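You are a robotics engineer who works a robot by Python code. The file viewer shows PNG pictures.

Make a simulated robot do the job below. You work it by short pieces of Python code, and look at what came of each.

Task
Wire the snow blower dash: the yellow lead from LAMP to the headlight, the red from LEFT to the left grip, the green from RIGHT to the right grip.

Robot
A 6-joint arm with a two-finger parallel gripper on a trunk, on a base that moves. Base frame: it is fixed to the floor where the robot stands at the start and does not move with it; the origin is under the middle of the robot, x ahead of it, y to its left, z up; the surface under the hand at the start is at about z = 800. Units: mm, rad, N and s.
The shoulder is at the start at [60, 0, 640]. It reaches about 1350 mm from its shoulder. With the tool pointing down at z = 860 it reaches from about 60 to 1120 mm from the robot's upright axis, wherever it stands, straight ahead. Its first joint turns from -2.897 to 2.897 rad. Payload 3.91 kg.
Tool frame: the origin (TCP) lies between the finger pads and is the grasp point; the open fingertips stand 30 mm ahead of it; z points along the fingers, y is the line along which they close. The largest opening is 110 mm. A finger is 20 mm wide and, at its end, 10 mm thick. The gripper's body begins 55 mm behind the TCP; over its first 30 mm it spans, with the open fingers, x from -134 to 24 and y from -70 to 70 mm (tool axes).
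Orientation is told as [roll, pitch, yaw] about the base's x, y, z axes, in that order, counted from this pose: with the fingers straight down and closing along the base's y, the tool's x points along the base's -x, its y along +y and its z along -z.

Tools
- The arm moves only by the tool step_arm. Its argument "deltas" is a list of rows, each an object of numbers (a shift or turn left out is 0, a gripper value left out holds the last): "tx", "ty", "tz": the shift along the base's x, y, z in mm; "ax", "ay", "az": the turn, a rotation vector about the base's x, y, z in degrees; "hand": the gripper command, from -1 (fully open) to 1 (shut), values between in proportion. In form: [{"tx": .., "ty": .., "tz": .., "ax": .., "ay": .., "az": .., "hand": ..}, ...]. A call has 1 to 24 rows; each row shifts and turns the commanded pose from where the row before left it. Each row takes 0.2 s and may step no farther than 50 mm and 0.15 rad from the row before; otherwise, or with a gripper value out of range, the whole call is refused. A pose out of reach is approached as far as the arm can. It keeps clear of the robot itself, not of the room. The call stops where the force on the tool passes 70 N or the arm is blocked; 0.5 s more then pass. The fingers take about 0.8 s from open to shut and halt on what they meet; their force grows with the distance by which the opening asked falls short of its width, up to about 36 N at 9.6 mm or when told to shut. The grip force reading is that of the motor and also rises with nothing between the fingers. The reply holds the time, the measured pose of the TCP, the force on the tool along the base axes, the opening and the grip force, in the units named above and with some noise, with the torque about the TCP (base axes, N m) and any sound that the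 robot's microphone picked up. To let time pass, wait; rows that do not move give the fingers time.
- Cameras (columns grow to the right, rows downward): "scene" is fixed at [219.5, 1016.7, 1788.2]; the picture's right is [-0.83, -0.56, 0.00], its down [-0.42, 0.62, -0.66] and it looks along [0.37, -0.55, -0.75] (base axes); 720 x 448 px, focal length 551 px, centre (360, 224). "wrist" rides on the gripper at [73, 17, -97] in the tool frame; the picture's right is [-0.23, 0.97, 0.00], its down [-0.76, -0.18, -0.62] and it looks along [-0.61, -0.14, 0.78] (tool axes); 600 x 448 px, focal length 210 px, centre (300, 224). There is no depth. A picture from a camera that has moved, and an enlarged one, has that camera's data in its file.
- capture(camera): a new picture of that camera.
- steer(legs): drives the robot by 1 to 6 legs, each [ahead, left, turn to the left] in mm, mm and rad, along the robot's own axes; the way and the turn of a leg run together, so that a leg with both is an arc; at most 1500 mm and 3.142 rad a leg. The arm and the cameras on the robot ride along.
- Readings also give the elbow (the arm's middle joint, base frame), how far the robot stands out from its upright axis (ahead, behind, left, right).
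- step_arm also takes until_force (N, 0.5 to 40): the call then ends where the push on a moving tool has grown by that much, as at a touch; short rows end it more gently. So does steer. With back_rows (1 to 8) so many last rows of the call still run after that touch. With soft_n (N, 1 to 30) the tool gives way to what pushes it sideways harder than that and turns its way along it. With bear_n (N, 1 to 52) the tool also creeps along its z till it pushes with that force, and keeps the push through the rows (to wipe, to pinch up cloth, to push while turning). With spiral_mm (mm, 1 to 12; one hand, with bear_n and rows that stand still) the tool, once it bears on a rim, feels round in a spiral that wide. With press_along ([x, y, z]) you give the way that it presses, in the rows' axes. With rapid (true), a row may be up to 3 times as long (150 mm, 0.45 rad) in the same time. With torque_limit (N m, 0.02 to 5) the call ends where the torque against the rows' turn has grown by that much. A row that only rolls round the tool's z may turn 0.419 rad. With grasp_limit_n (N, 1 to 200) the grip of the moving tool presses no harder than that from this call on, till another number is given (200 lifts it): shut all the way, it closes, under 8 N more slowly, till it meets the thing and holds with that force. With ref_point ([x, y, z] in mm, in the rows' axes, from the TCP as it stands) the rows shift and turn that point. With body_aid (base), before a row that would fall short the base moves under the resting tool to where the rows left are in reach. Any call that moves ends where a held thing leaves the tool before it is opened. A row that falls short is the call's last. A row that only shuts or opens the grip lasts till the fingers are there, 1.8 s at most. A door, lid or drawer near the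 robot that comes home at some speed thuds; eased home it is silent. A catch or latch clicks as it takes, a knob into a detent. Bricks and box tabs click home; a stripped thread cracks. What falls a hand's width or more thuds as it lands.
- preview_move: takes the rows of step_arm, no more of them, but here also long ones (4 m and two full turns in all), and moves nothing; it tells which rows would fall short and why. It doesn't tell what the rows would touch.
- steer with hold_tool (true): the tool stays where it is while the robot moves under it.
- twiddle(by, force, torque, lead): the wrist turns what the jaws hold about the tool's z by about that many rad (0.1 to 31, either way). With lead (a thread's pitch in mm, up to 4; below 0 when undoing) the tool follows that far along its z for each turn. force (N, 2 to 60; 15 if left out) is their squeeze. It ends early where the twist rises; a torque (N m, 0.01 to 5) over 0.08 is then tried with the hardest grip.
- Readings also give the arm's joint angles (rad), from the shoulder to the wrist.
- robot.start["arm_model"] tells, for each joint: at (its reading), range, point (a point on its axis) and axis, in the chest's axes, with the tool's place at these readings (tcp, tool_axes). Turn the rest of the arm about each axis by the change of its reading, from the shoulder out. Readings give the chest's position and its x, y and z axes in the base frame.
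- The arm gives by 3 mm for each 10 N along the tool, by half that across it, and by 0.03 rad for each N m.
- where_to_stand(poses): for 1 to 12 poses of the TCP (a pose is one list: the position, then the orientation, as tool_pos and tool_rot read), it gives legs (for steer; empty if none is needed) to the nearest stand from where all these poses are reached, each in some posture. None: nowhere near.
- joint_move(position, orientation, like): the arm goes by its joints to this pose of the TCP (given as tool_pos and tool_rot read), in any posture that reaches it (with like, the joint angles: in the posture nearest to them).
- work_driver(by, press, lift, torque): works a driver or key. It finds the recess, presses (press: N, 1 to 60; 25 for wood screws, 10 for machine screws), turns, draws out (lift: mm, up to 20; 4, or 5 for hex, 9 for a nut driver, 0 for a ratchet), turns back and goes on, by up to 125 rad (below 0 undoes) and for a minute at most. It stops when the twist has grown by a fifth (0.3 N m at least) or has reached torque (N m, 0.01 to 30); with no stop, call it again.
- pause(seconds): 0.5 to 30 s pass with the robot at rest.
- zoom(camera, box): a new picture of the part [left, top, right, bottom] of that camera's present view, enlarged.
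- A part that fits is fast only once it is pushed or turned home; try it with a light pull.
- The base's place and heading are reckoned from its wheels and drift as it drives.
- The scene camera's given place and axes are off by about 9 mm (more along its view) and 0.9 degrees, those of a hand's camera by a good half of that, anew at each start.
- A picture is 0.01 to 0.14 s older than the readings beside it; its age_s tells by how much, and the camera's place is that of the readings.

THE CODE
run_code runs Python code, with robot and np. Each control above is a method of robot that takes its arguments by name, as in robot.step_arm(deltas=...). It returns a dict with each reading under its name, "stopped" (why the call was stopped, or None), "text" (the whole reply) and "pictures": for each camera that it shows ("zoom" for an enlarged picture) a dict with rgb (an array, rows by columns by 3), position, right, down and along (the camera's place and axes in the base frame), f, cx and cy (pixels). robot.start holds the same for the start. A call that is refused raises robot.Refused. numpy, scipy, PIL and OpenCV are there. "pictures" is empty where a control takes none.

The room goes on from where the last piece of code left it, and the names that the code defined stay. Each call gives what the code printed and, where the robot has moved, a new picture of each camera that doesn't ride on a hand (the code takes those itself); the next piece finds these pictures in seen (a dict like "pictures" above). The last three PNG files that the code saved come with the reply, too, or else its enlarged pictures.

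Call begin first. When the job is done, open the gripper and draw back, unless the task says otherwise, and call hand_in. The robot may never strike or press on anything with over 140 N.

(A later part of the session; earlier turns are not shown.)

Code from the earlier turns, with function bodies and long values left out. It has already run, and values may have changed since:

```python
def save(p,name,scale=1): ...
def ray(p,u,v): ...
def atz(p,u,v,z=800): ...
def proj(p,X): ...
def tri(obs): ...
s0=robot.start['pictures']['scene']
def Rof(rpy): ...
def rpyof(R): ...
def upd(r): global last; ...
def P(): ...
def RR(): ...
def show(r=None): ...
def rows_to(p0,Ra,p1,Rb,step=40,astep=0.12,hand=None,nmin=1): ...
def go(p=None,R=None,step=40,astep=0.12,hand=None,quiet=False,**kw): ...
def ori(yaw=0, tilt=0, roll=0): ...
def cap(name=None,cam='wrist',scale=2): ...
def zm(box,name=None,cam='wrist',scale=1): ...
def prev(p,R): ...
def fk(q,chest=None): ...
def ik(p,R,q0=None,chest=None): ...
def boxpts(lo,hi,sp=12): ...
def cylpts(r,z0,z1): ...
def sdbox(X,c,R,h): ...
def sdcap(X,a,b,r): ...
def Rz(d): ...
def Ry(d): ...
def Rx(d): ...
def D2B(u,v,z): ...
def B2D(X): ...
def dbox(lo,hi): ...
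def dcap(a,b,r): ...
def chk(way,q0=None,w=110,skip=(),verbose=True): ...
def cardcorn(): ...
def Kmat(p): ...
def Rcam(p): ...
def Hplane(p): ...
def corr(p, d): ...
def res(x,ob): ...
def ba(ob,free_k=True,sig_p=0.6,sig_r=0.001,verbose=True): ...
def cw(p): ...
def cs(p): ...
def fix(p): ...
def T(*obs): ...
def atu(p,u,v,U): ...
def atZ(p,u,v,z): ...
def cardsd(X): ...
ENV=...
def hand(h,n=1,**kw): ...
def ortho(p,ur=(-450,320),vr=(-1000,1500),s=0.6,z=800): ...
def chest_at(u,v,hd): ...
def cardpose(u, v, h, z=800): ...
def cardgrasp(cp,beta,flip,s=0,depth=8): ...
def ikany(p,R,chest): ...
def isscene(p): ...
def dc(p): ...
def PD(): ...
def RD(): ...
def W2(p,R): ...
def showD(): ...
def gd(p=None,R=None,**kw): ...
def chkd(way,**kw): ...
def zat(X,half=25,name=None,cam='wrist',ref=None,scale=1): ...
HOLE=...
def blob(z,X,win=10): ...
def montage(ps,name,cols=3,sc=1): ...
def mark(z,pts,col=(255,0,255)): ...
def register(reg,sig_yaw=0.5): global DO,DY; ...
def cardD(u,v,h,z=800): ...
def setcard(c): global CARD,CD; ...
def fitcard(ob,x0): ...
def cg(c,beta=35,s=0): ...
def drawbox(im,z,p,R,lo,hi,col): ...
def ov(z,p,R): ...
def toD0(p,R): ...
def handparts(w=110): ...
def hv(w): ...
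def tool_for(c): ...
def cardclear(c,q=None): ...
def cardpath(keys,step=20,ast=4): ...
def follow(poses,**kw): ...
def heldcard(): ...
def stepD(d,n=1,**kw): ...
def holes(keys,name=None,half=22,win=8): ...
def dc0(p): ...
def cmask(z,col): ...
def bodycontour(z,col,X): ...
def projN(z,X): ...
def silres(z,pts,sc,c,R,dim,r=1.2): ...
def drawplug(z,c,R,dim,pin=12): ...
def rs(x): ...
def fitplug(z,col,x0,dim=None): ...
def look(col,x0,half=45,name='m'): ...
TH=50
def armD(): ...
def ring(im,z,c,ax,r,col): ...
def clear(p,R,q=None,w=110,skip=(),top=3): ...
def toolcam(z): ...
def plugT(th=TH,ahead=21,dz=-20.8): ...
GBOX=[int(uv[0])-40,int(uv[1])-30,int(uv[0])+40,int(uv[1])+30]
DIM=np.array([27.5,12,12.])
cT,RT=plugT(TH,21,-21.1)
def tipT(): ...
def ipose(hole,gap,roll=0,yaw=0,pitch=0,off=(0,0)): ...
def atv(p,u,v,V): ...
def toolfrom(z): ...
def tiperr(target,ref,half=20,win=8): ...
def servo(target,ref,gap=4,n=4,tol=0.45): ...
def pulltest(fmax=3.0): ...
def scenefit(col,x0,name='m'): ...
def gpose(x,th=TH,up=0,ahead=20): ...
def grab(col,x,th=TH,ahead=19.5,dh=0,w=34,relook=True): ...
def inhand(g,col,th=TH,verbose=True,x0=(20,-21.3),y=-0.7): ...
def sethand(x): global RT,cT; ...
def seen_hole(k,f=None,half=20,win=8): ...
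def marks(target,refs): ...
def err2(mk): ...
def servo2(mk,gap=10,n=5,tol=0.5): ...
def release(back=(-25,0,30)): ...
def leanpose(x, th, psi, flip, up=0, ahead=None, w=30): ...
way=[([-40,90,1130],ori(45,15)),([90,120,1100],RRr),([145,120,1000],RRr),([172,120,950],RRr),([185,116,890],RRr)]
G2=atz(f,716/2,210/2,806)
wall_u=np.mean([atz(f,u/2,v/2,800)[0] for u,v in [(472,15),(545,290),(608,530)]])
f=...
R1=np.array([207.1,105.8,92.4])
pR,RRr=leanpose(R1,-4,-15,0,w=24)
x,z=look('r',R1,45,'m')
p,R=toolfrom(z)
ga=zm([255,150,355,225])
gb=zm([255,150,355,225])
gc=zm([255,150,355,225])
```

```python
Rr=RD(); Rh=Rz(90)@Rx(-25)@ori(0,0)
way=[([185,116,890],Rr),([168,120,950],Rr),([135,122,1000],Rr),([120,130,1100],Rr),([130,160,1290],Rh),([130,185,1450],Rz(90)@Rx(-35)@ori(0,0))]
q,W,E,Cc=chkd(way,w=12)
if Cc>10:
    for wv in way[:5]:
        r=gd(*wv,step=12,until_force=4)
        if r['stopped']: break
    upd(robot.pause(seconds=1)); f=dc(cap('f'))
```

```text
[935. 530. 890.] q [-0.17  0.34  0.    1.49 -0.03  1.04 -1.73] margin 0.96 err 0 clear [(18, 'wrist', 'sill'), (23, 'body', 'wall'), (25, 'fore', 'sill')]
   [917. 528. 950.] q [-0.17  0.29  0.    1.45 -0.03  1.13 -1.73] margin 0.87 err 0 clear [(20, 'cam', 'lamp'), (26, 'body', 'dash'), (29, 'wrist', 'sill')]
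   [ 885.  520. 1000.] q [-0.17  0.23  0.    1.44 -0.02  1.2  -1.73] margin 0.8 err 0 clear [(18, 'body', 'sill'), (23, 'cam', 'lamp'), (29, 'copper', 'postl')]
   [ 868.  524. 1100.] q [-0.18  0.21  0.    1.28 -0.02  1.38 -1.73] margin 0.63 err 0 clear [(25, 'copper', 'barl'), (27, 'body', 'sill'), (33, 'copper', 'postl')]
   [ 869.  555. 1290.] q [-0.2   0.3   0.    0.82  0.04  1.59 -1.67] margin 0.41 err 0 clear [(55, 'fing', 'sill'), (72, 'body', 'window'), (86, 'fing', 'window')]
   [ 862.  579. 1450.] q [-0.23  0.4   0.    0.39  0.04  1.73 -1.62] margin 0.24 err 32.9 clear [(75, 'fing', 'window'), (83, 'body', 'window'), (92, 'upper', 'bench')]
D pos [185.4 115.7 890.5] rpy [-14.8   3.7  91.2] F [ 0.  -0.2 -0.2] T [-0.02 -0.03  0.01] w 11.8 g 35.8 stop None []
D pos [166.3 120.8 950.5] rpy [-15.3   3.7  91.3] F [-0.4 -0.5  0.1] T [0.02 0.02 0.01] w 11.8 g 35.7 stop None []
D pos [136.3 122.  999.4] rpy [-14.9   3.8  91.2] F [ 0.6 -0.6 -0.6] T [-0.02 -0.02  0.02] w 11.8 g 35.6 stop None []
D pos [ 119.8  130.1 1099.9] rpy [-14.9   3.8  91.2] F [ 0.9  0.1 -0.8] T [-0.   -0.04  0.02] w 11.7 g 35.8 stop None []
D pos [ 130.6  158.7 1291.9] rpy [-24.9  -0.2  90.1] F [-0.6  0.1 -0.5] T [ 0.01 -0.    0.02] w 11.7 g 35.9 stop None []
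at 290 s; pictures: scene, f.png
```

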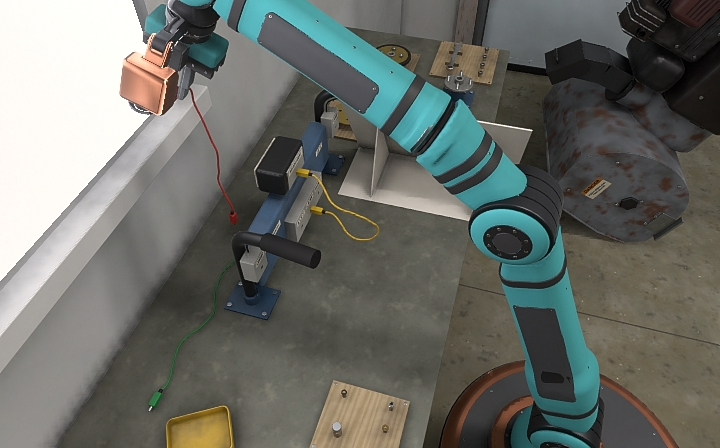

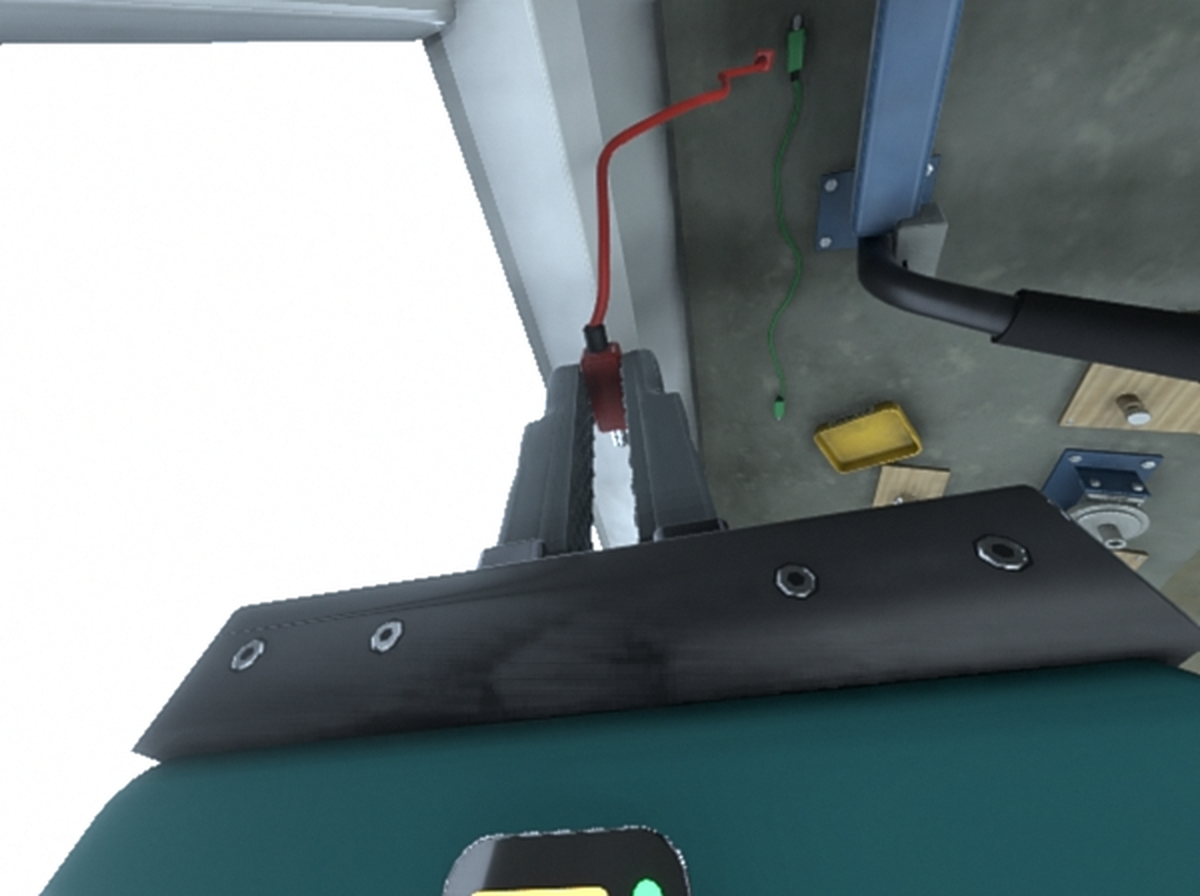

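```python
print(tri([(f,764/2,60/2),(dc(seen['scene']),233,217)]))
Rh=RD()
way=[([130,420,1300],Rh),([-150,420,1310],Rz(90)@Rx(-15)@ori(0,0)),([-195,400,1310],ori(90,0))]
q,W,E,Cc=chkd(way,w=12)
if Cc>10 and E<1 and W>0.05:
    for wv in way:
        r=gd(*wv,step=14)
    upd(robot.pause(seconds=1.5)); f=dc(cap('f'))
```

```text
(array([150.39,  85.52, 883.9 ]), [0.47, 0.47])
   [ 792.  804. 1300.] q [-0.57  0.36  0.    0.69 -0.11  1.66 -1.34] margin 0.35 err 0 clear [(74, 'body', 'window'), (78, 'fing', 'window'), (90, 'copper', 'window')]
   [ 525.  721. 1310.] q [-0.71 -0.08  0.    1.21 -0.11  1.77 -1.2 ] margin 0.24 err 0 clear [(96, 'body', 'window'), (101, 'fing', 'window'), (113, 'copper', 'window')]
   [ 488.  688. 1310.] q [-0.66 -0.07  0.    1.19 -0.    2.02 -1.21] margin -0.02 err 0 clear [(202, 'upper', 'bench'), (253, 'fing', 'barl'), (265, 'upper', 'board')]
at 290 s; pictures: none, as the robot has not moved
```

```python
way=[([130,420,1300],Rh),([-150,420,1310],Rz(90)@Rx(-15)@ori(0,0)),([-180,400,1300],Rz(90)@Rx(-10)@ori(0,0)),([-150,335,1290],ori(0,10))]
q,W,E,Cc=chkd(way,w=12)
if Cc>10 and E<1 and W>0.05:
    for wv in way:
        r=gd(*wv,step=14,astep=0.08)
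    upd(robot.pause(seconds=1.5)); f=dc(cap('f'))
```

```text
[ 792.  804. 1300.] q [-0.57  0.36  0.    0.69 -0.11  1.66 -1.34] margin 0.35 err 0 clear [(74, 'body', 'window'), (78, 'fing', 'window'), (90, 'copper', 'window')]
   [ 525.  721. 1310.] q [-0.71 -0.08  0.    1.21 -0.11  1.77 -1.2 ] margin 0.24 err 0 clear [(96, 'body', 'window'), (101, 'fing', 'window'), (113, 'copper', 'window')]
   [ 502.  693. 1300.] q [-0.68 -0.12  0.    1.26 -0.07  1.83 -1.22] margin 0.17 err 0 clear [(205, 'upper', 'bench'), (249, 'fing', 'barl'), (270, 'upper', 'board')]
   [ 550.  639. 1290.] q [-0.53 -0.11  0.    1.28 -0.04  1.81  0.21] margin 0.18 err 0 clear [(202, 'fing', 'barl'), (207, 'upper', 'bench'), (263, 'copper', 'window')]
D pos [ 130.2  421.1 1299.9] rpy [-24.9   0.   90.2] F [0.1 0.6 0.7] T [-0.01 -0.02  0.04] w 11.7 g 36.2 stop None []
D pos [-147.5  421.5 1309.9] rpy [-15.4  -0.1  90. ] F [-0.1  0.   0.1] T [0.03 0.01 0.01] w 11.7 g 36.2 stop None []
D pos [-180.   399.3 1300. ] rpy [-10.   -0.1  89.9] F [0.3 0.  0.3] T [ 0.01 -0.03  0.  ] w 11.7 g 35.4 stop None []
D pos [-151.5  334.2 1289. ] rpy [ -0.1 -10.    0. ] F [ 0.7 -1.2 -0.8] T [ 0.01 -0.    0.01] w 11.7 g 35.4 stop None []
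at 307 s; pictures: scene, f.png
```

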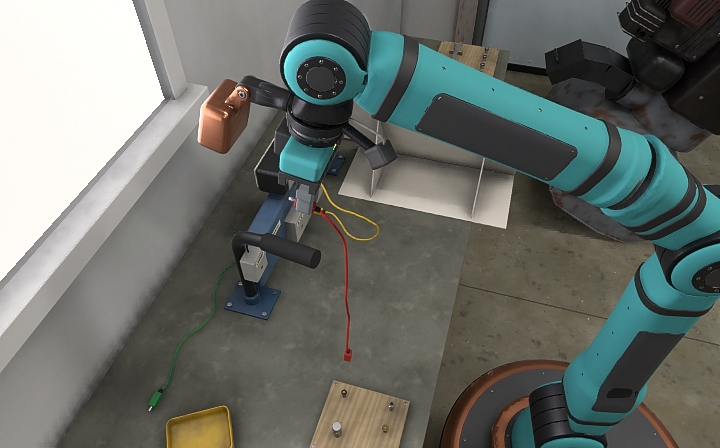

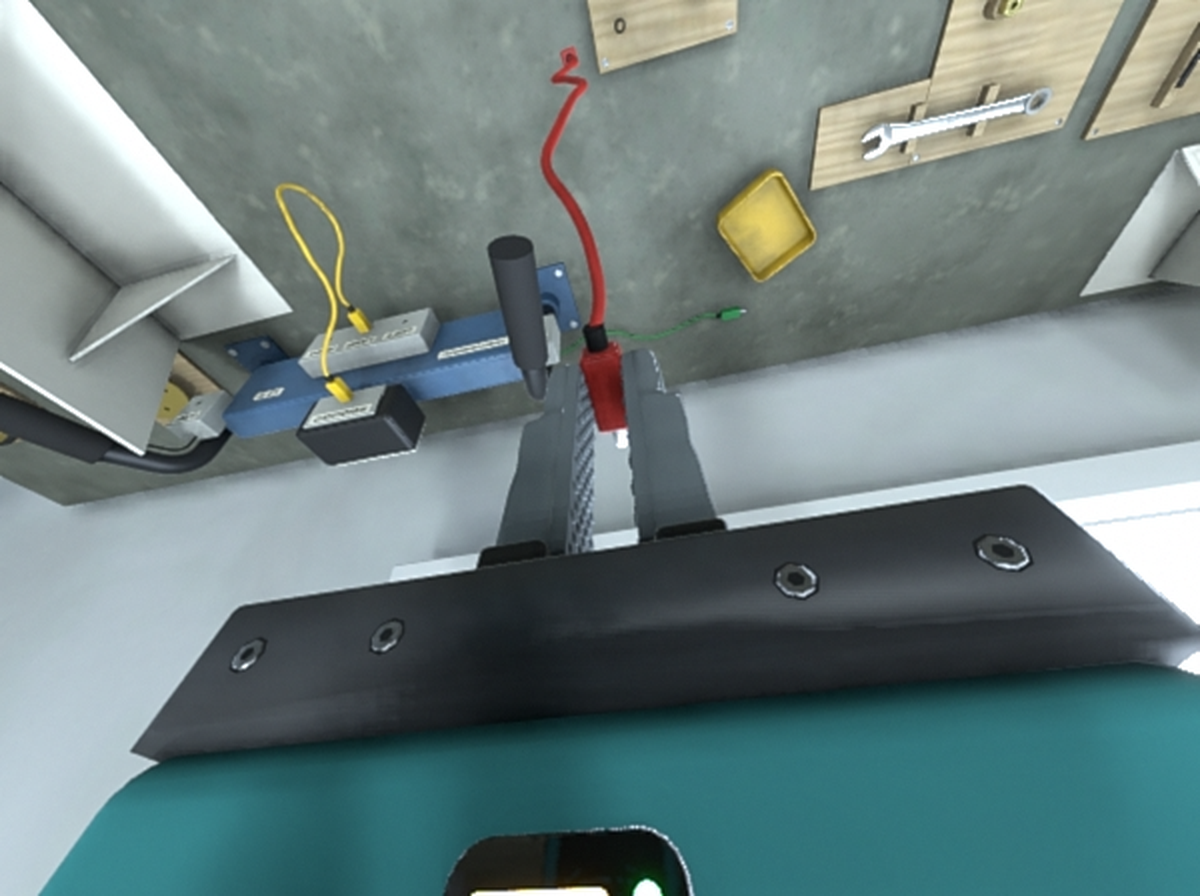

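```python
A_,e=tri([(f,569/2,55/2),(dc(seen['scene']),348,355)]); print(A_,e)
dz=A_[2]-24-800; p0=PD(); print(dz)
sh=np.array([-200-A_[0],305-A_[1],0])
p1=p0+sh+[0,0,-dz+3]
way=[(p1,ori(0,10)),(p1+[0,-55,-35],ori(-10,10)),([-175,140,1140],ori(-35,8)),([-205,50,1020],ori(-55,3)),([-225,5,900],ori(-68,-4)),([-228,0,850],ori(-70,-4))]
q,W,E,Cc=chkd(way,w=12)
if Cc>8 and E<1 and W>0.05:
    gd(*way[0],step=8); upd(robot.pause(seconds=1.5)); gd(*way[1],step=8); a=dc(zm([280,200,480,420],cam='scene'))
    gd(*way[2],step=12); b=dc(zm([280,200,480,420],cam='scene')); montage([a,b],'m',2)
```

```text
[-195.49  331.78  873.07] [0.91, 0.91]
49.07333594598367
   [ 552.  612. 1243.] q [-0.47 -0.16  0.    1.42 -0.03  1.71  0.16] margin 0.23 err 0 clear [(152, 'fing', 'barl'), (213, 'upper', 'bench'), (235, 'body', 'barl')]
   [ 569.  559. 1208.] q [-0.36 -0.19  0.    1.51 -0.04  1.65  0.22] margin 0.32 err 0 clear [(115, 'fing', 'barl'), (200, 'body', 'barl'), (212, 'copper', 'barl')]
   [ 584.  446. 1140.] q [-0.13 -0.22  0.    1.67 -0.06  1.57  0.44] margin 0.37 err 0 clear [(100, 'fing', 'barl'), (165, 'body', 'barl'), (185, 'copper', 'barl')]
   [ 582.  351. 1020.] q [ 0.08 -0.22  0.    1.88 -0.03  1.44  0.58] margin 0.46 err 0 clear [(84, 'copper', 'card'), (126, 'copper', 'yplug2'), (130, 'copper', 'lamp')]
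   [576. 302. 900.] q [ 0.21 -0.16  0.    2.05  0.04  1.31  0.66] margin 0.52 err 0 clear [(-7, 'copper', 'card'), (64, 'body', 'card'), (69, 'fing', 'bench')]
   [575. 296. 850.] q [ 0.23 -0.13  0.    2.12  0.05  1.21  0.67] margin 0.45 err 0 clear [(-15, 'copper', 'card'), (19, 'fing', 'bench'), (57, 'body', 'card')]
at 307 s; pictures: none, as the robot has not moved
```

```python
way=[(p1,ori(0,10)),(p1+[0,-55,-35],ori(-10,10)),([-175,140,1140],ori(-35,8)),([-205,50,1020],ori(-50,3)),([-225,25,900],ori(-55,-4)),([-228,30,850],ori(-55,-4))]
q,W,E,Cc=chkd(way,w=12)
if Cc>8 and E<1 and W>0.05:
    gd(*way[0],step=8); upd(robot.pause(seconds=1.5)); gd(*way[1],step=8); a=dc(zm([280,200,480,420],cam='scene'))
    gd(*way[2],step=12); b=dc(zm([280,200,480,420],cam='scene')); montage([a,b],'m',2)
```

```text
[ 552.  612. 1243.] q [-0.47 -0.16  0.    1.42 -0.03  1.71  0.16] margin 0.23 err 0 clear [(152, 'fing', 'barl'), (213, 'upper', 'bench'), (235, 'body', 'barl')]
   [ 569.  559. 1208.] q [-0.36 -0.19  0.    1.51 -0.04  1.65  0.22] margin 0.32 err 0 clear [(115, 'fing', 'barl'), (200, 'body', 'barl'), (212, 'copper', 'barl')]
   [ 584.  446. 1140.] q [-0.13 -0.22  0.    1.67 -0.06  1.57  0.44] margin 0.37 err 0 clear [(100, 'fing', 'barl'), (165, 'body', 'barl'), (185, 'copper', 'barl')]
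   [ 582.  351. 1020.] q [ 0.08 -0.22  0.    1.88 -0.03  1.43  0.49] margin 0.46 err 0 clear [(88, 'copper', 'card'), (120, 'copper', 'yplug2'), (124, 'copper', 'lamp')]
   [570. 321. 900.] q [ 0.17 -0.17  0.    2.06  0.03  1.31  0.47] margin 0.51 err 0 clear [(19, 'copper', 'card'), (69, 'fing', 'bench'), (85, 'body', 'card')]
   [566. 325. 850.] q [ 0.17 -0.15  0.    2.14  0.03  1.22  0.48] margin 0.43 err 0 clear [(19, 'fing', 'bench'), (22, 'copper', 'card'), (89, 'body', 'card')]
D pos [-155.7  307.9 1243.4] rpy [ 0.  -9.9  0. ] F [-0.1 -1.1 -0.7] T [-0.01  0.    0.02] w 11.7 g 36.4 stop None []
D pos [-155.8  252.3 1208.6] rpy [  0.4 -10.3  -9.9] F [-0.6  0.2  0.2] T [ 0.02 -0.01  0.01] w 11.7 g 35.7 stop None []
D pos [-175.9  140.3 1139.4] rpy [ -0.1  -7.8 -35.3] F [0.6 0.2 0.2] T [-0.01 -0.01 -0.05] w 11.7 g 35.8 stop None []
at 316 s; pictures: scene, m.png
```

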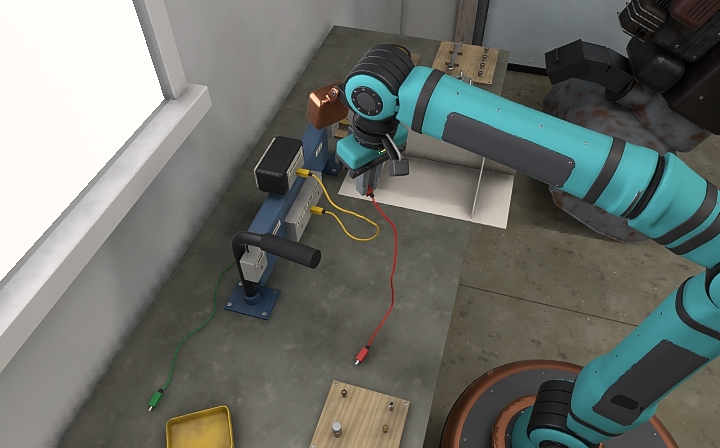

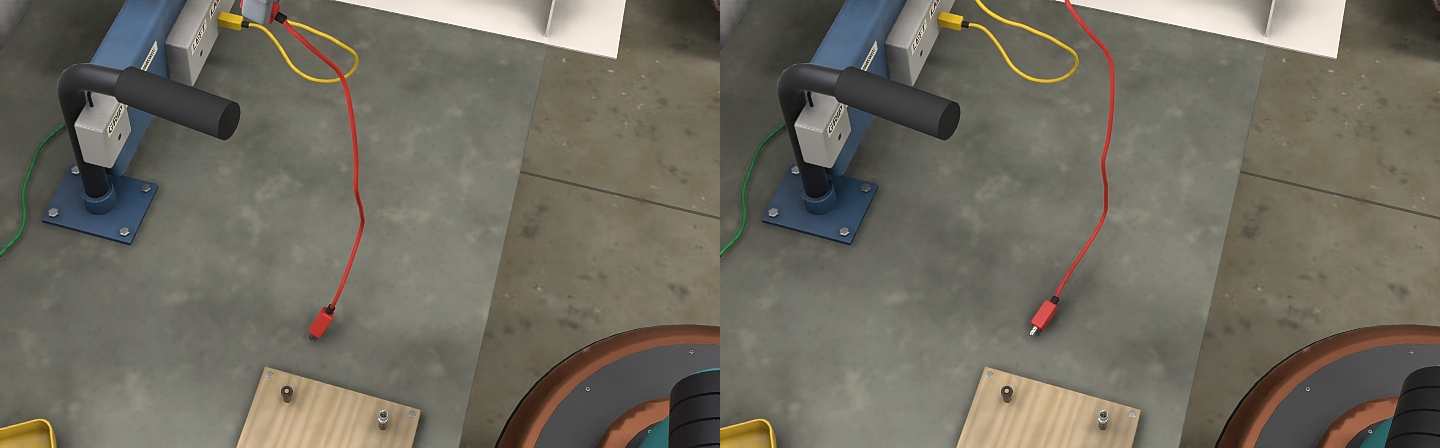

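```python
for wv in way[3:]: gd(*wv,step=12)
a=dc(zm([280,200,480,420],cam='scene')); f=dc(cap('f')); save(a,'m.png')
```

```text
D pos [-202.2   50.8 1021.4] rpy [  0.1  -3.1 -49.9] F [-0.3  0.2  0.1] T [0.01 0.01 0.  ] w 11.7 g 36.6 stop None []
D pos [-227.9   23.7  898.9] rpy [ -0.2   4.2 -55. ] F [ 0.4 -0.2 -0.3] T [-0.03 -0.   -0.04] w 11.7 g 35.8 stop None []
D pos [-227.6   30.5  848.5] rpy [  0.1   3.6 -54.9] F [ 0.1 -0.3 -0.3] T [-0.02  0.03 -0.01] w 11.7 g 35.9 stop None []
at 324 s; pictures: scene, f.png, m.png
```

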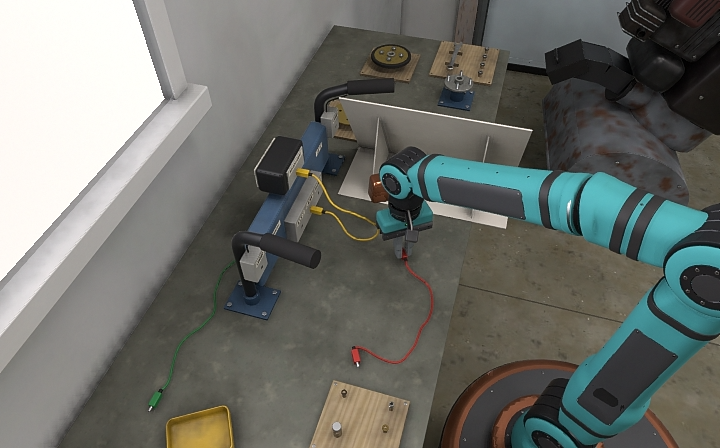

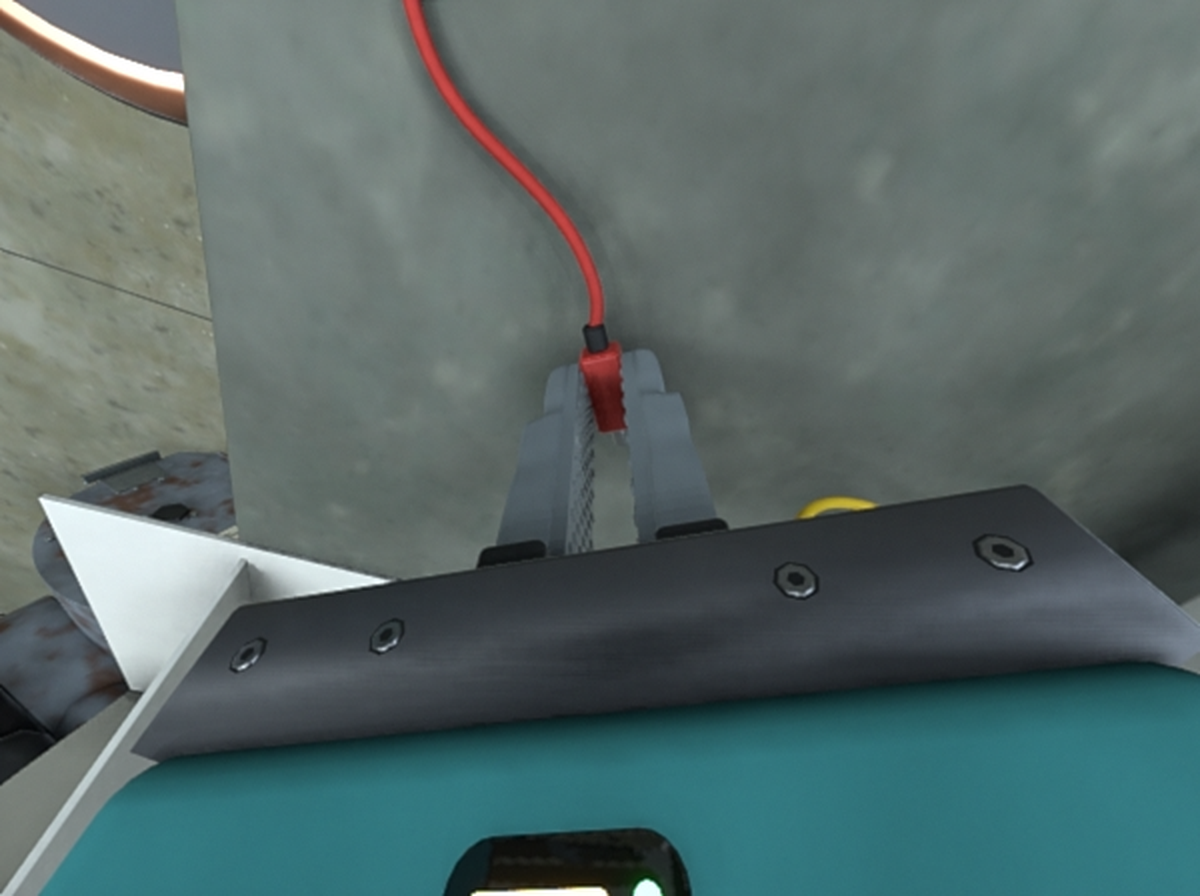

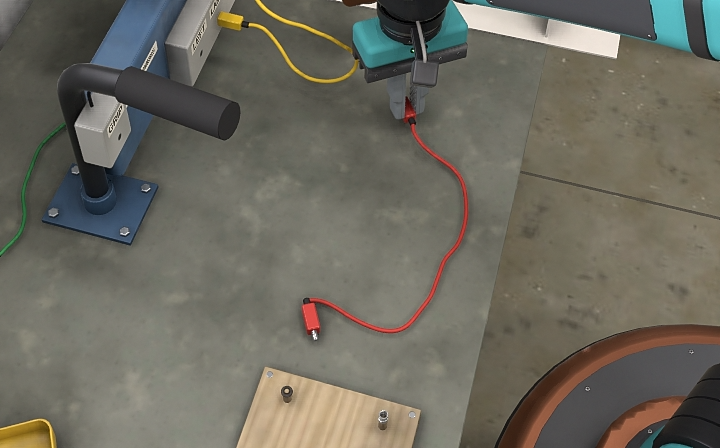

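```python
r=stepD([0,0,-18],12,until_force=2.5)
upd(robot.step_arm(deltas=[dict(hand=hv(w)) for w in (12,15,20,26,34,34)])); showD()
gd(PD()+[-5,5,35],step=10)
RB,z=look('r',[-228,30,-55],50,'m')
way=[gpose(RB,25,35),gpose(RB,TH,20),gpose(RB)]
q,W,E,Cc=chkd(way,w=34,skip=(('fing','bench'),))
```

```text
D pos [-229.1   29.8  837.9] rpy [  0.1   3.6 -54.9] F [ 0.7 -0.1  1. ] T [ 0.01 -0.    0.02] w 11.7 g 35.5 stop stopped in row 10: the force on the tool changed by as much as was asked; the commanded pose now lies on the row's line, as far along as the tool got []
D pos [-228.5   30.5  837.2] rpy [  0.1   3.8 -54.9] F [-0.5 -1.  -0.3] T [-0.   -0.01  0.  ] w 34.1 g 0.1 stop None []
D pos [-233.5   34.3  872.4] rpy [  0.1   3.8 -55.1] F [ 0.5 -0.1  0. ] T [ 0.01 -0.01  0.01] w 34.1 g 0.0 stop None []
plug [-228.54   29.45  -44.28] fit 0.27
   [547. 333. 867.] q [ 0.06 -0.36  0.    2.31 -0.24  0.8   0.54] margin 0.26 err 0 clear [(37, 'copper', 'card'), (101, 'body', 'card'), (106, 'copper', 'yplug')]
   [547. 333. 847.] q [-0.03 -0.43  0.    2.5  -0.98  0.46  1.27] margin 0.07 err 0.1 clear [(37, 'cam', 'bench'), (64, 'body', 'bench'), (82, 'flange', 'bench')]
   [547. 333. 827.] q [-0.03 -0.41  0.    2.52 -1.07  0.43  1.36] margin 0.04 err 0 clear [(17, 'cam', 'bench'), (44, 'body', 'bench'), (62, 'flange', 'bench')]
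at 329 s; pictures: scene, m.png
```

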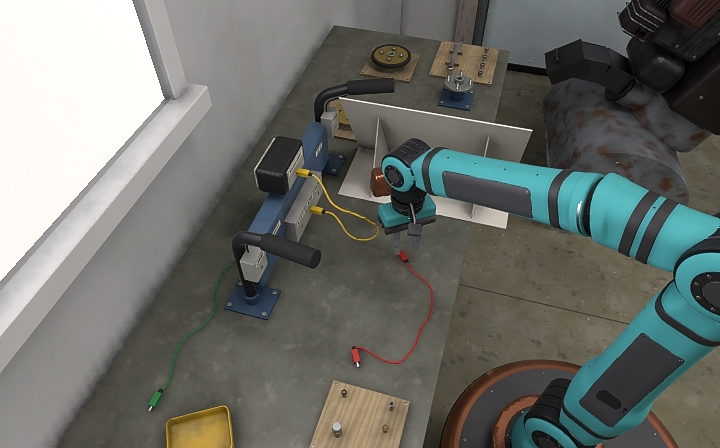

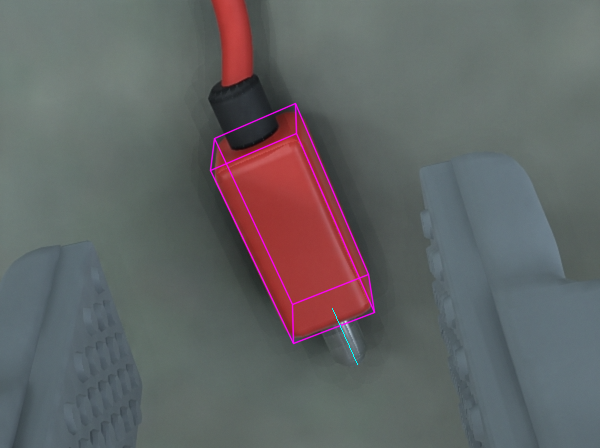

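```python
xg=RB+[0,0,-6]
chkd([gpose(xg,25,35),gpose(xg,TH,20),gpose(xg)],w=34,skip=(('fing','bench'),))
print(prev(*W2(*gpose(xg,TH,-2))))
gd(*gpose(xg,25,35),step=15,astep=0.08)
x=grab('r',RB,ahead=21,dh=-6)
if x is not None:
    stepD([0,0,15],3); upd(robot.pause(seconds=0.5)); g1b=zm(GBOX); xb_,im=inhand(g1b,'r'); sethand(xb_)
    sB=zat(PD()+RD()@cT,30,cam='scene',ref=dc(s0))
    montage([im,drawplug(sB,PD()+RD()@cT,RD()@RT,DIM,10)],'m',2,1.2)
```

```text
[549. 335. 867.] q [ 0.03 -0.35  0.    2.3  -0.3   0.83  0.7 ] margin 0.27 err 0 clear [(36, 'copper', 'card'), (102, 'body', 'card'), (107, 'copper', 'yplug')]
   [549. 335. 847.] q [-0.08 -0.41  0.    2.48 -1.05  0.57  1.43] margin 0.08 err 0 clear [(37, 'cam', 'bench'), (64, 'body', 'bench'), (82, 'flange', 'bench')]
   [549. 335. 827.] q [-0.08 -0.39  0.    2.51 -1.12  0.55  1.51] margin 0.05 err 0 clear [(17, 'cam', 'bench'), (44, 'body', 'bench'), (62, 'flange', 'bench')]
every row is in reach
D pos [-241.5   45.   868.1] rpy [  0.1 -25.  -50.5] F [-0.1  0.1  0. ] T [-0.01 -0.03 -0.04] w 34.1 g 0.0 stop None []
D pos [-240.1   46.8  846.7] rpy [ -0.1 -49.9 -49.5] F [-0.5  2.1  0.7] T [-0.    0.02 -0.01] w 34.1 g 0.0 stop None []
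plug [-230.47   32.01  -44.8 ] fit 0.06
D pos [-244.3   46.3  833.2] rpy [ -0.4 -50.1 -50.4] F [0.1 0.3 0.6] T [-0.03 -0.01 -0.06] w 34.1 g 0.0 stop None []
D pos [-242.1   45.9  834.6] rpy [ -0.6 -50.  -50.5] F [ 1.6 -0.1 -0.3] T [ 0.   -0.02  0.02] w 34.1 g 0.1 stop None []
D pos [-242.2   46.3  826.5] rpy [ -0.5 -50.1 -50.5] F [-0.5  0.7 -0.1] T [ 0.01  0.02 -0.02] w 34.1 g 0.1 stop stopped in row 8: the force on the tool changed by as much as was asked; the commanded pose now lies on the row's line, as far along as the tool got []
D pos [-241.7   47.1  827.4] rpy [ -0.5 -50.1 -50.4] F [-0.1 -0.2  0.2] T [-0.03  0.05 -0.03] w 34.1 g 0.0 stop None []
D pos [-241.8   47.1  827.4] rpy [ -0.  -50.  -50.9] F [-0.3 -0.1  1. ] T [-0.02 -0.04  0.  ] w 11.8 g 35.2 stop None []
D pos [-243.8   47.2  844.1] rpy [  0.1 -50.  -50.9] F [ 0.8  0.5 -0.5] T [ 0.01 -0.    0.01] w 11.8 g 35.9 stop None []
in hand [ 22.58 -22.18] 0.15 123
at 341 s; pictures: scene, g.png, m.png
```

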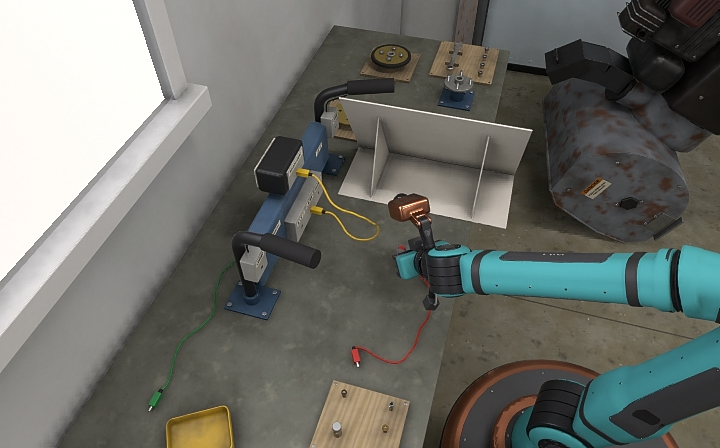

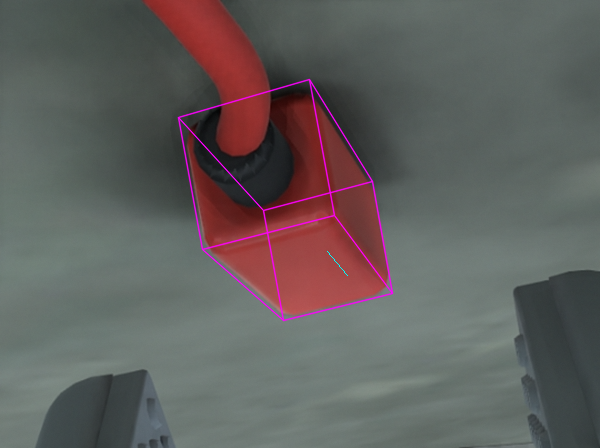

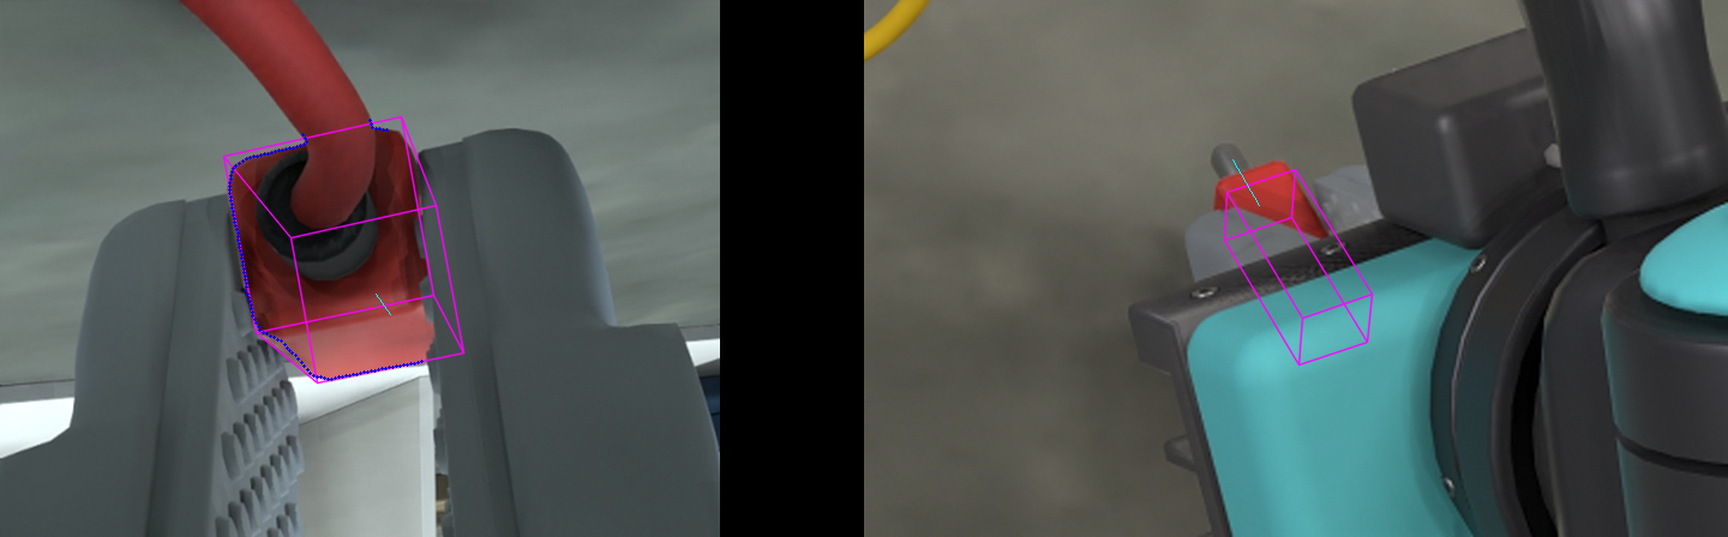

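```python
def polysd(pts,r):
    return lambda X: np.minimum.reduce([sdcap(B2D(X),a,b,r) for a,b in zip(pts[:-1],pts[1:])])
YL=np.array([[-14,0,979],[-45,6,955],[-70,8,895],[-125,-5,850],[-170,0,815],[-135,32,803],[-85,15,820],[-60,0,858],[-36,0,867]],float)
ENV['yloop']=polysd(YL,4)
for roll in (0,-20,-35,-50):
    print(roll)
    way=[([-235,70,900],ori(-40,50)),ipose('LEFT',120,roll*0.7,-15,off=(35,10)),ipose('LEFT',45,roll,off=(15,0)),ipose('LEFT',-10,roll)]
    chkd(way,w=12,skip=(('fing','jbox'),))
```

```text
0
   [547. 361. 900.] q [-0.09 -0.48  0.    2.42 -0.79  0.53  1.04] margin 0.1 err 0 clear [(36, 'fing', 'bench'), (52, 'cam', 'bench'), (65, 'fing', 'yloop')]
   [604. 413. 900.] q [-0.03 -0.39  0.    2.37  0.02  0.29 -0.02] margin 0.15 err 0.1 clear [(73, 'fing', 'bench'), (88, 'fing', 'yloop'), (89, 'cam', 'bench')]
   [684. 404. 890.] q [ 0.09 -0.21  0.    2.26  0.86  0.4  -1.08] margin 0.22 err 0.1 clear [(39, 'fing', 'yloop'), (51, 'copper', 'yloop'), (53, 'fing', 'yplug')]
   [741. 406. 890.] q [ 0.07 -0.12  0.    2.17  0.86  0.38 -1.08] margin 0.34 err 0 clear [(9, 'body', 'yloop'), (10, 'copper', 'yplug2'), (15, 'copper', 'lamp')]
-20
   [547. 361. 900.] q [-0.09 -0.48  0.    2.42 -0.79  0.53  1.04] margin 0.1 err 0 clear [(36, 'fing', 'bench'), (52, 'cam', 'bench'), (65, 'fing', 'yloop')]
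   [604. 419. 899.] q [-0.14 -0.38  0.    2.37 -0.72  0.36  0.56] margin 0.15 err 0 clear [(65, 'copper', 'barl'), (69, 'fing', 'bench'), (85, 'cam', 'bench')]
   [681. 412. 888.] q [-0.03 -0.24  0.    2.3  -0.04  0.16 -0.4 ] margin 0.21 err 0 clear [(47, 'fing', 'yloop'), (57, 'fing', 'bench'), (57, 'fing', 'yplug')]
   [738. 414. 888.] q [-0.03 -0.14  0.    2.21 -0.05  0.15 -0.4 ] margin 0.3 err 0 clear [(19, 'copper', 'lamp'), (23, 'body', 'yloop'), (32, 'fing', 'yplug')]
-35
   [547. 361. 900.] q [-0.09 -0.48  0.    2.42 -0.79  0.53  1.04] margin 0.1 err 0 clear [(36, 'fing', 'bench'), (52, 'cam', 'bench'), (65, 'fing', 'yloop')]
   [604. 423. 897.] q [-0.22 -0.37  0.    2.38 -1.05  0.48  0.78] margin 0.15 err 0 clear [(33, 'copper', 'barl'), (66, 'fing', 'bench'), (78, 'cam', 'bench')]
   [680. 417. 885.] q [-0.12 -0.24  0.    2.33 -1.37  0.23  0.76] margin 0.19 err 0 clear [(25, 'copper', 'barl'), (60, 'fing', 'bench'), (65, 'fing', 'yloop')]
   [737. 419. 885.] q [-0.11 -0.14  0.    2.25 -1.43  0.22  0.81] margin 0.26 err 0 clear [(25, 'copper', 'gl'), (26, 'copper', 'dash'), (30, 'copper', 'barl')]
-50
   [547. 361. 900.] q [-0.09 -0.48  0.    2.42 -0.79  0.53  1.04] margin 0.1 err 0 clear [(36, 'fing', 'bench'), (52, 'cam', 'bench'), (65, 'fing', 'yloop')]
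   [604. 426. 895.] q [-0.29 -0.35  0.    2.39 -1.27  0.61  0.88] margin 0.15 err 0 clear [(20, 'copper', 'barl'), (64, 'fing', 'bench'), (70, 'cam', 'bench')]
   [679. 421. 881.] q [-0.19 -0.22  0.    2.38 -1.83  0.43  1.05] margin 0.17 err 0 clear [(22, 'copper', 'barl'), (61, 'fing', 'bench'), (64, 'cam', 'bench')]
   [736. 423. 881.] q [-0.17 -0.12  0.    2.29 -1.87  0.42  1.09] margin 0.22 err 0 clear [(5, 'copper', 'gl'), (20, 'copper', 'dash'), (34, 'copper', 'barl')]
at 341 s; pictures: none, as the robot has not moved
```

```python
roll=-10
way=[([-235,70,900],ori(-40,50)),ipose('LEFT',120,0,-15,off=(35,10)),ipose('LEFT',50,roll,off=(15,0)),ipose('LEFT',15,roll,off=(1,-12))]
q,W,E,Cc=chkd(way,w=12); chkd([ipose('LEFT',-10,roll)],q0=q,w=12,skip=(('fing','jbox'),))
for wv in way: gd(*wv,step=14,astep=0.06)
e,z=tiperr('LEFT','LEFT'); f=dc(cap('f')); g2=zm(GBOX); x_,im=inhand(g2,'r')
sB=zat([-10,55,867],30,cam='scene',ref=dc(s0))
montage([mark(z,[HOLE['LEFT']]),im,sB],'m',3)
```

```text
[547. 361. 900.] q [-0.09 -0.48  0.    2.42 -0.79  0.53  1.04] margin 0.1 err 0 clear [(36, 'fing', 'bench'), (52, 'cam', 'bench'), (65, 'fing', 'yloop')]
   [604. 413. 900.] q [-0.03 -0.39  0.    2.37  0.02  0.29 -0.02] margin 0.15 err 0.1 clear [(73, 'fing', 'bench'), (88, 'fing', 'yloop'), (89, 'cam', 'bench')]
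   [678. 407. 889.] q [ 0.03 -0.24  0.    2.28  0.59  0.27 -0.92] margin 0.22 err 0 clear [(46, 'fing', 'yloop'), (57, 'fing', 'yplug'), (60, 'fing', 'bench')]
   [715. 404. 877.] q [ 0.04 -0.16  0.    2.24  0.68  0.24 -1.02] margin 0.3 err 0 clear [(30, 'fing', 'yloop'), (31, 'body', 'yloop'), (32, 'fing', 'jbox')]
   [739. 410. 889.] q [ 0.02 -0.13  0.    2.19  0.59  0.25 -0.92] margin 0.35 err 0 clear [(13, 'body', 'yloop'), (15, 'copper', 'lamp'), (29, 'fing', 'yloop')]
D pos [-235.    71.8  900.2] rpy [ -0.1 -50.5 -40.1] F [-0.3 -0.5 -0.4] T [0.01 0.02 0.  ] w 11.8 g 35.2 stop None []
D pos [-163.8  102.3  899.1] rpy [  0.3 -49.6 -15.2] F [ 0.   0.8 -0.8] T [-0.02  0.02  0.  ] w 11.8 g 35.1 stop None []
D pos [-96.9  73.8 890.3] rpy [-15.5 -48.9  11.8] F [ 0.5 -0.1  0.2] T [0.   0.04 0.  ] w 11.8 g 35.5 stop None []
D pos [-63.4  59.9 875.7] rpy [-15.5 -48.9  11.8] F [-0.1 -0.5 -0.2] T [ 0.04  0.04 -0.02] w 11.8 g 35.5 stop None []
tip-hole [-17.69   0.14 -14.18] hole seen [0.   1.28 0.77] dia 6.5 axis deg [0.1 0. ]
in hand [ 22.13 -22.09] 0.16 124
at 348 s; pictures: scene, f.png
```

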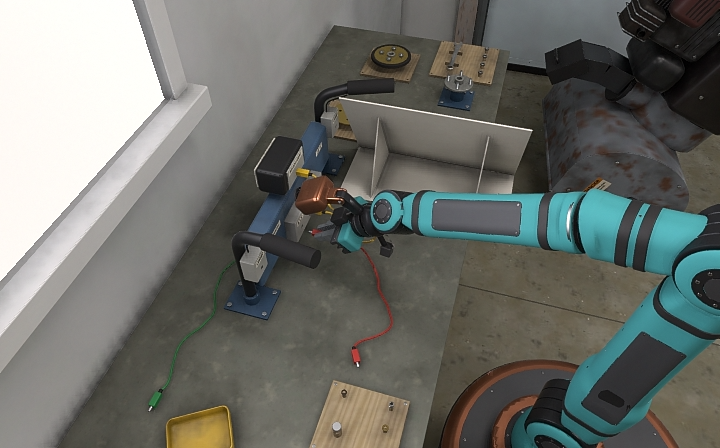

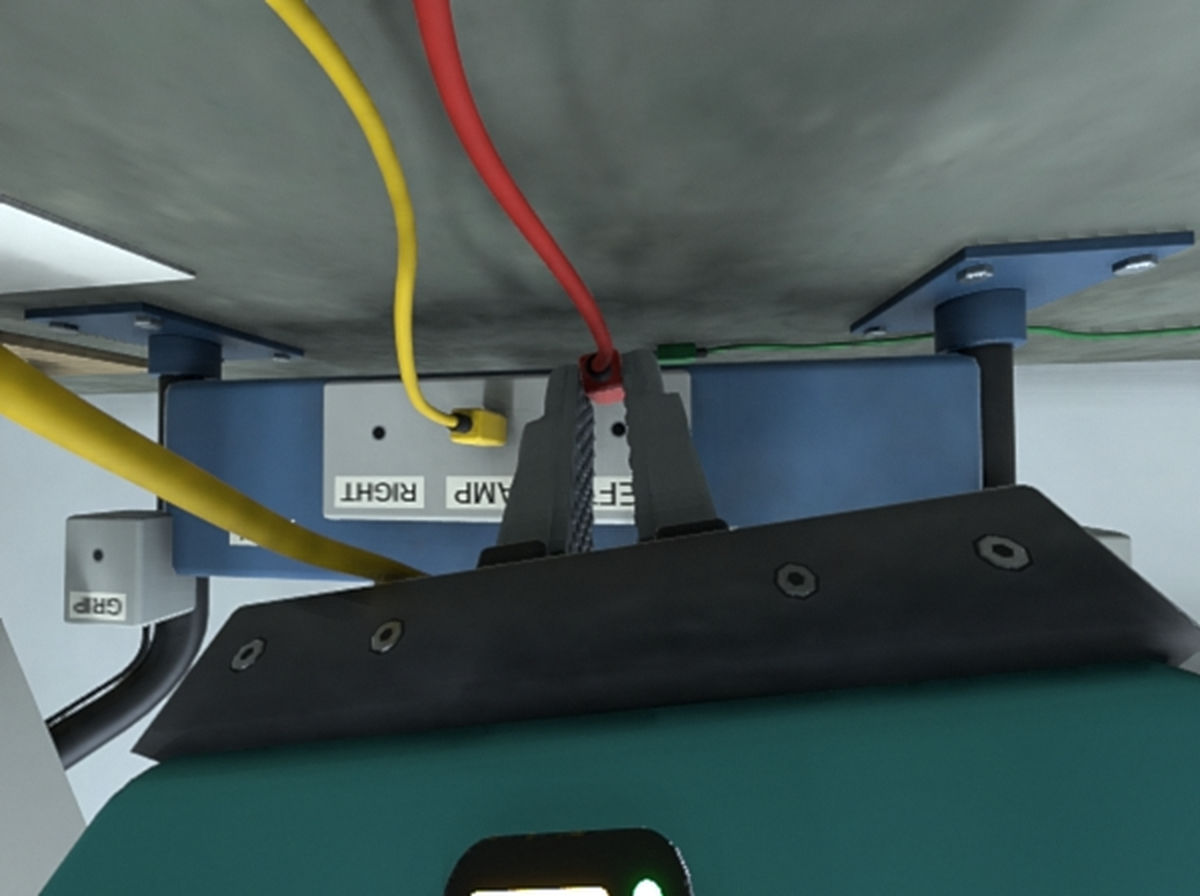

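```python
for (u,v,wd) in [(10,385,62),(130,465,50),(260,530,38),(370,570,28),(290,5,36),(400,200,20)]:
    o,d=ray(f,u/2,v/2); cosang=d@f['along']; 
    print([(o+d*(D_*f['f']/(wd/2))/cosang).round(0) for D_ in (3.5,4.5)])
print(f['position'])
sA=dc(zm([280,150,420,280],'sA',cam='scene',scale=2))
```

```text
[array([-159.,   37.,  875.]), array([-153.,   27.,  874.])]
[array([-153.,   37.,  880.]), array([-146.,   26.,  880.])]
[array([-143.,   37.,  886.]), array([-134.,   27.,  888.])]
[array([-129.,   38.,  894.]), array([-116.,   27.,  898.])]
[array([-142.,   38.,  836.]), array([-132.,   28.,  823.])]
[array([-111.,   29.,  835.]), array([-91.,  16., 822.])]
[-177.37   73.71  879.57]
at 348 s; pictures: sA.png
```

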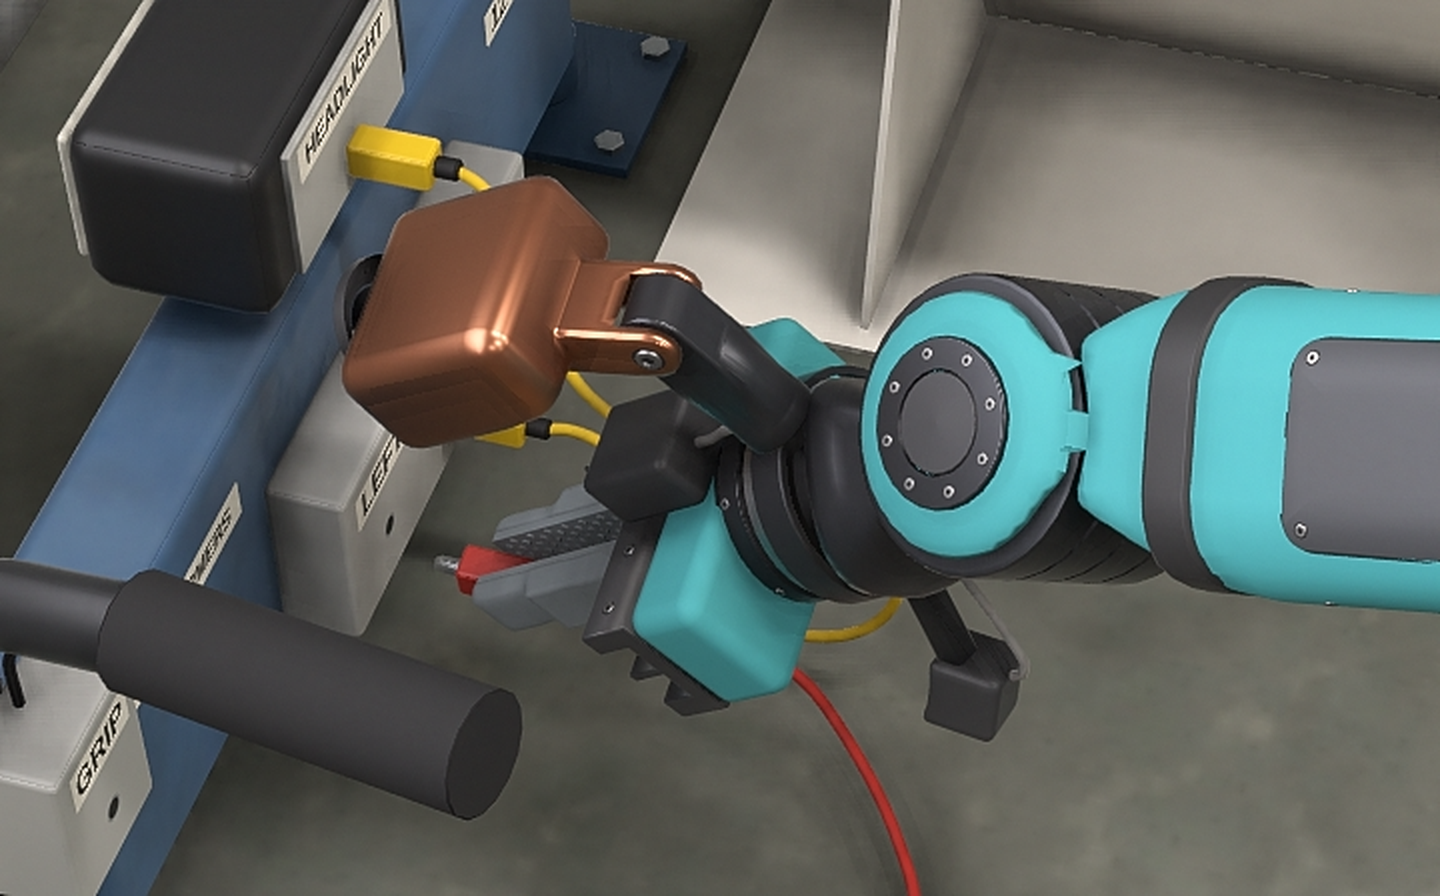

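```python
YL=np.array([[-14,0,979],[-45,6,955],[-75,15,915],[-130,30,888],[-165,33,870],[-168,35,845],[-138,33,830],[-100,22,828],[-60,0,858],[-36,0,867]],float)
ENV['yloop']=polysd(YL,4)
mk=marks('LEFT',['RIGHT']); print(mk)
stepD([5,0,13.5],3)
e=servo2(mk,11,tol=0.55)
sB=zat([-10,55,867],25,cam='scene',ref=dc(s0))
r=stepD([16,0,0],16,until_force=5); upd(robot.pause(seconds=0.5)); showD()
e=err2(mk)
sC=zat([-10,55,867],25,cam='scene',ref=dc(s0)); montage([sB,sC],'m',2)
```

```text
{'RIGHT': array([  0.  , 111.43,  -0.06])}
D pos [-57.   60.4 890.9] rpy [-15.4 -48.9  11.8] F [ 0.   0.1 -1. ] T [-0.02  0.03 -0.01] w 11.8 g 35.5 stop None []
tip-hole [[-11.74, 0.17, -0.66]] axis [-0.   0.1]
D pos [-56.5  60.4 891.3] rpy [-15.4 -48.9  11.8] F [-0.6  0.3  0. ] T [ 0.    0.   -0.02] w 11.8 g 35.8 stop None []
tip-hole [[-9.58, -1.02, -0.12]] axis [-0.1 -0.1]
D pos [-56.6  60.5 891.3] rpy [-15.4 -48.9  11.8] F [ 0.2  0.  -0.9] T [ 0.03 -0.02  0.03] w 11.8 g 35.4 stop None []
tip-hole [[-11.39, 0.23, -0.22]] axis [ 0. -0.]
D pos [-47.9  59.8 889.8] rpy [-15.6 -48.9  11.9] F [ 0.8 -2.   1.5] T [-0.03 -0.06 -0.03] w 11.8 g 34.9 stop stopped in row 11: the force on the tool changed by as much as was asked; the commanded pose now lies on the row's line, as far along as the tool got []
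D pos [-47.9  59.8 889.8] rpy [-15.6 -48.9  11.9] F [ 0.3 -1.7  0.1] T [-0.04 -0.04 -0.01] w 11.8 g 35.3 stop None []
tip-hole [[-2.45, 0.15, 0.18]] axis [-0.   0.1]
at 355 s; pictures: scene, m.png
```

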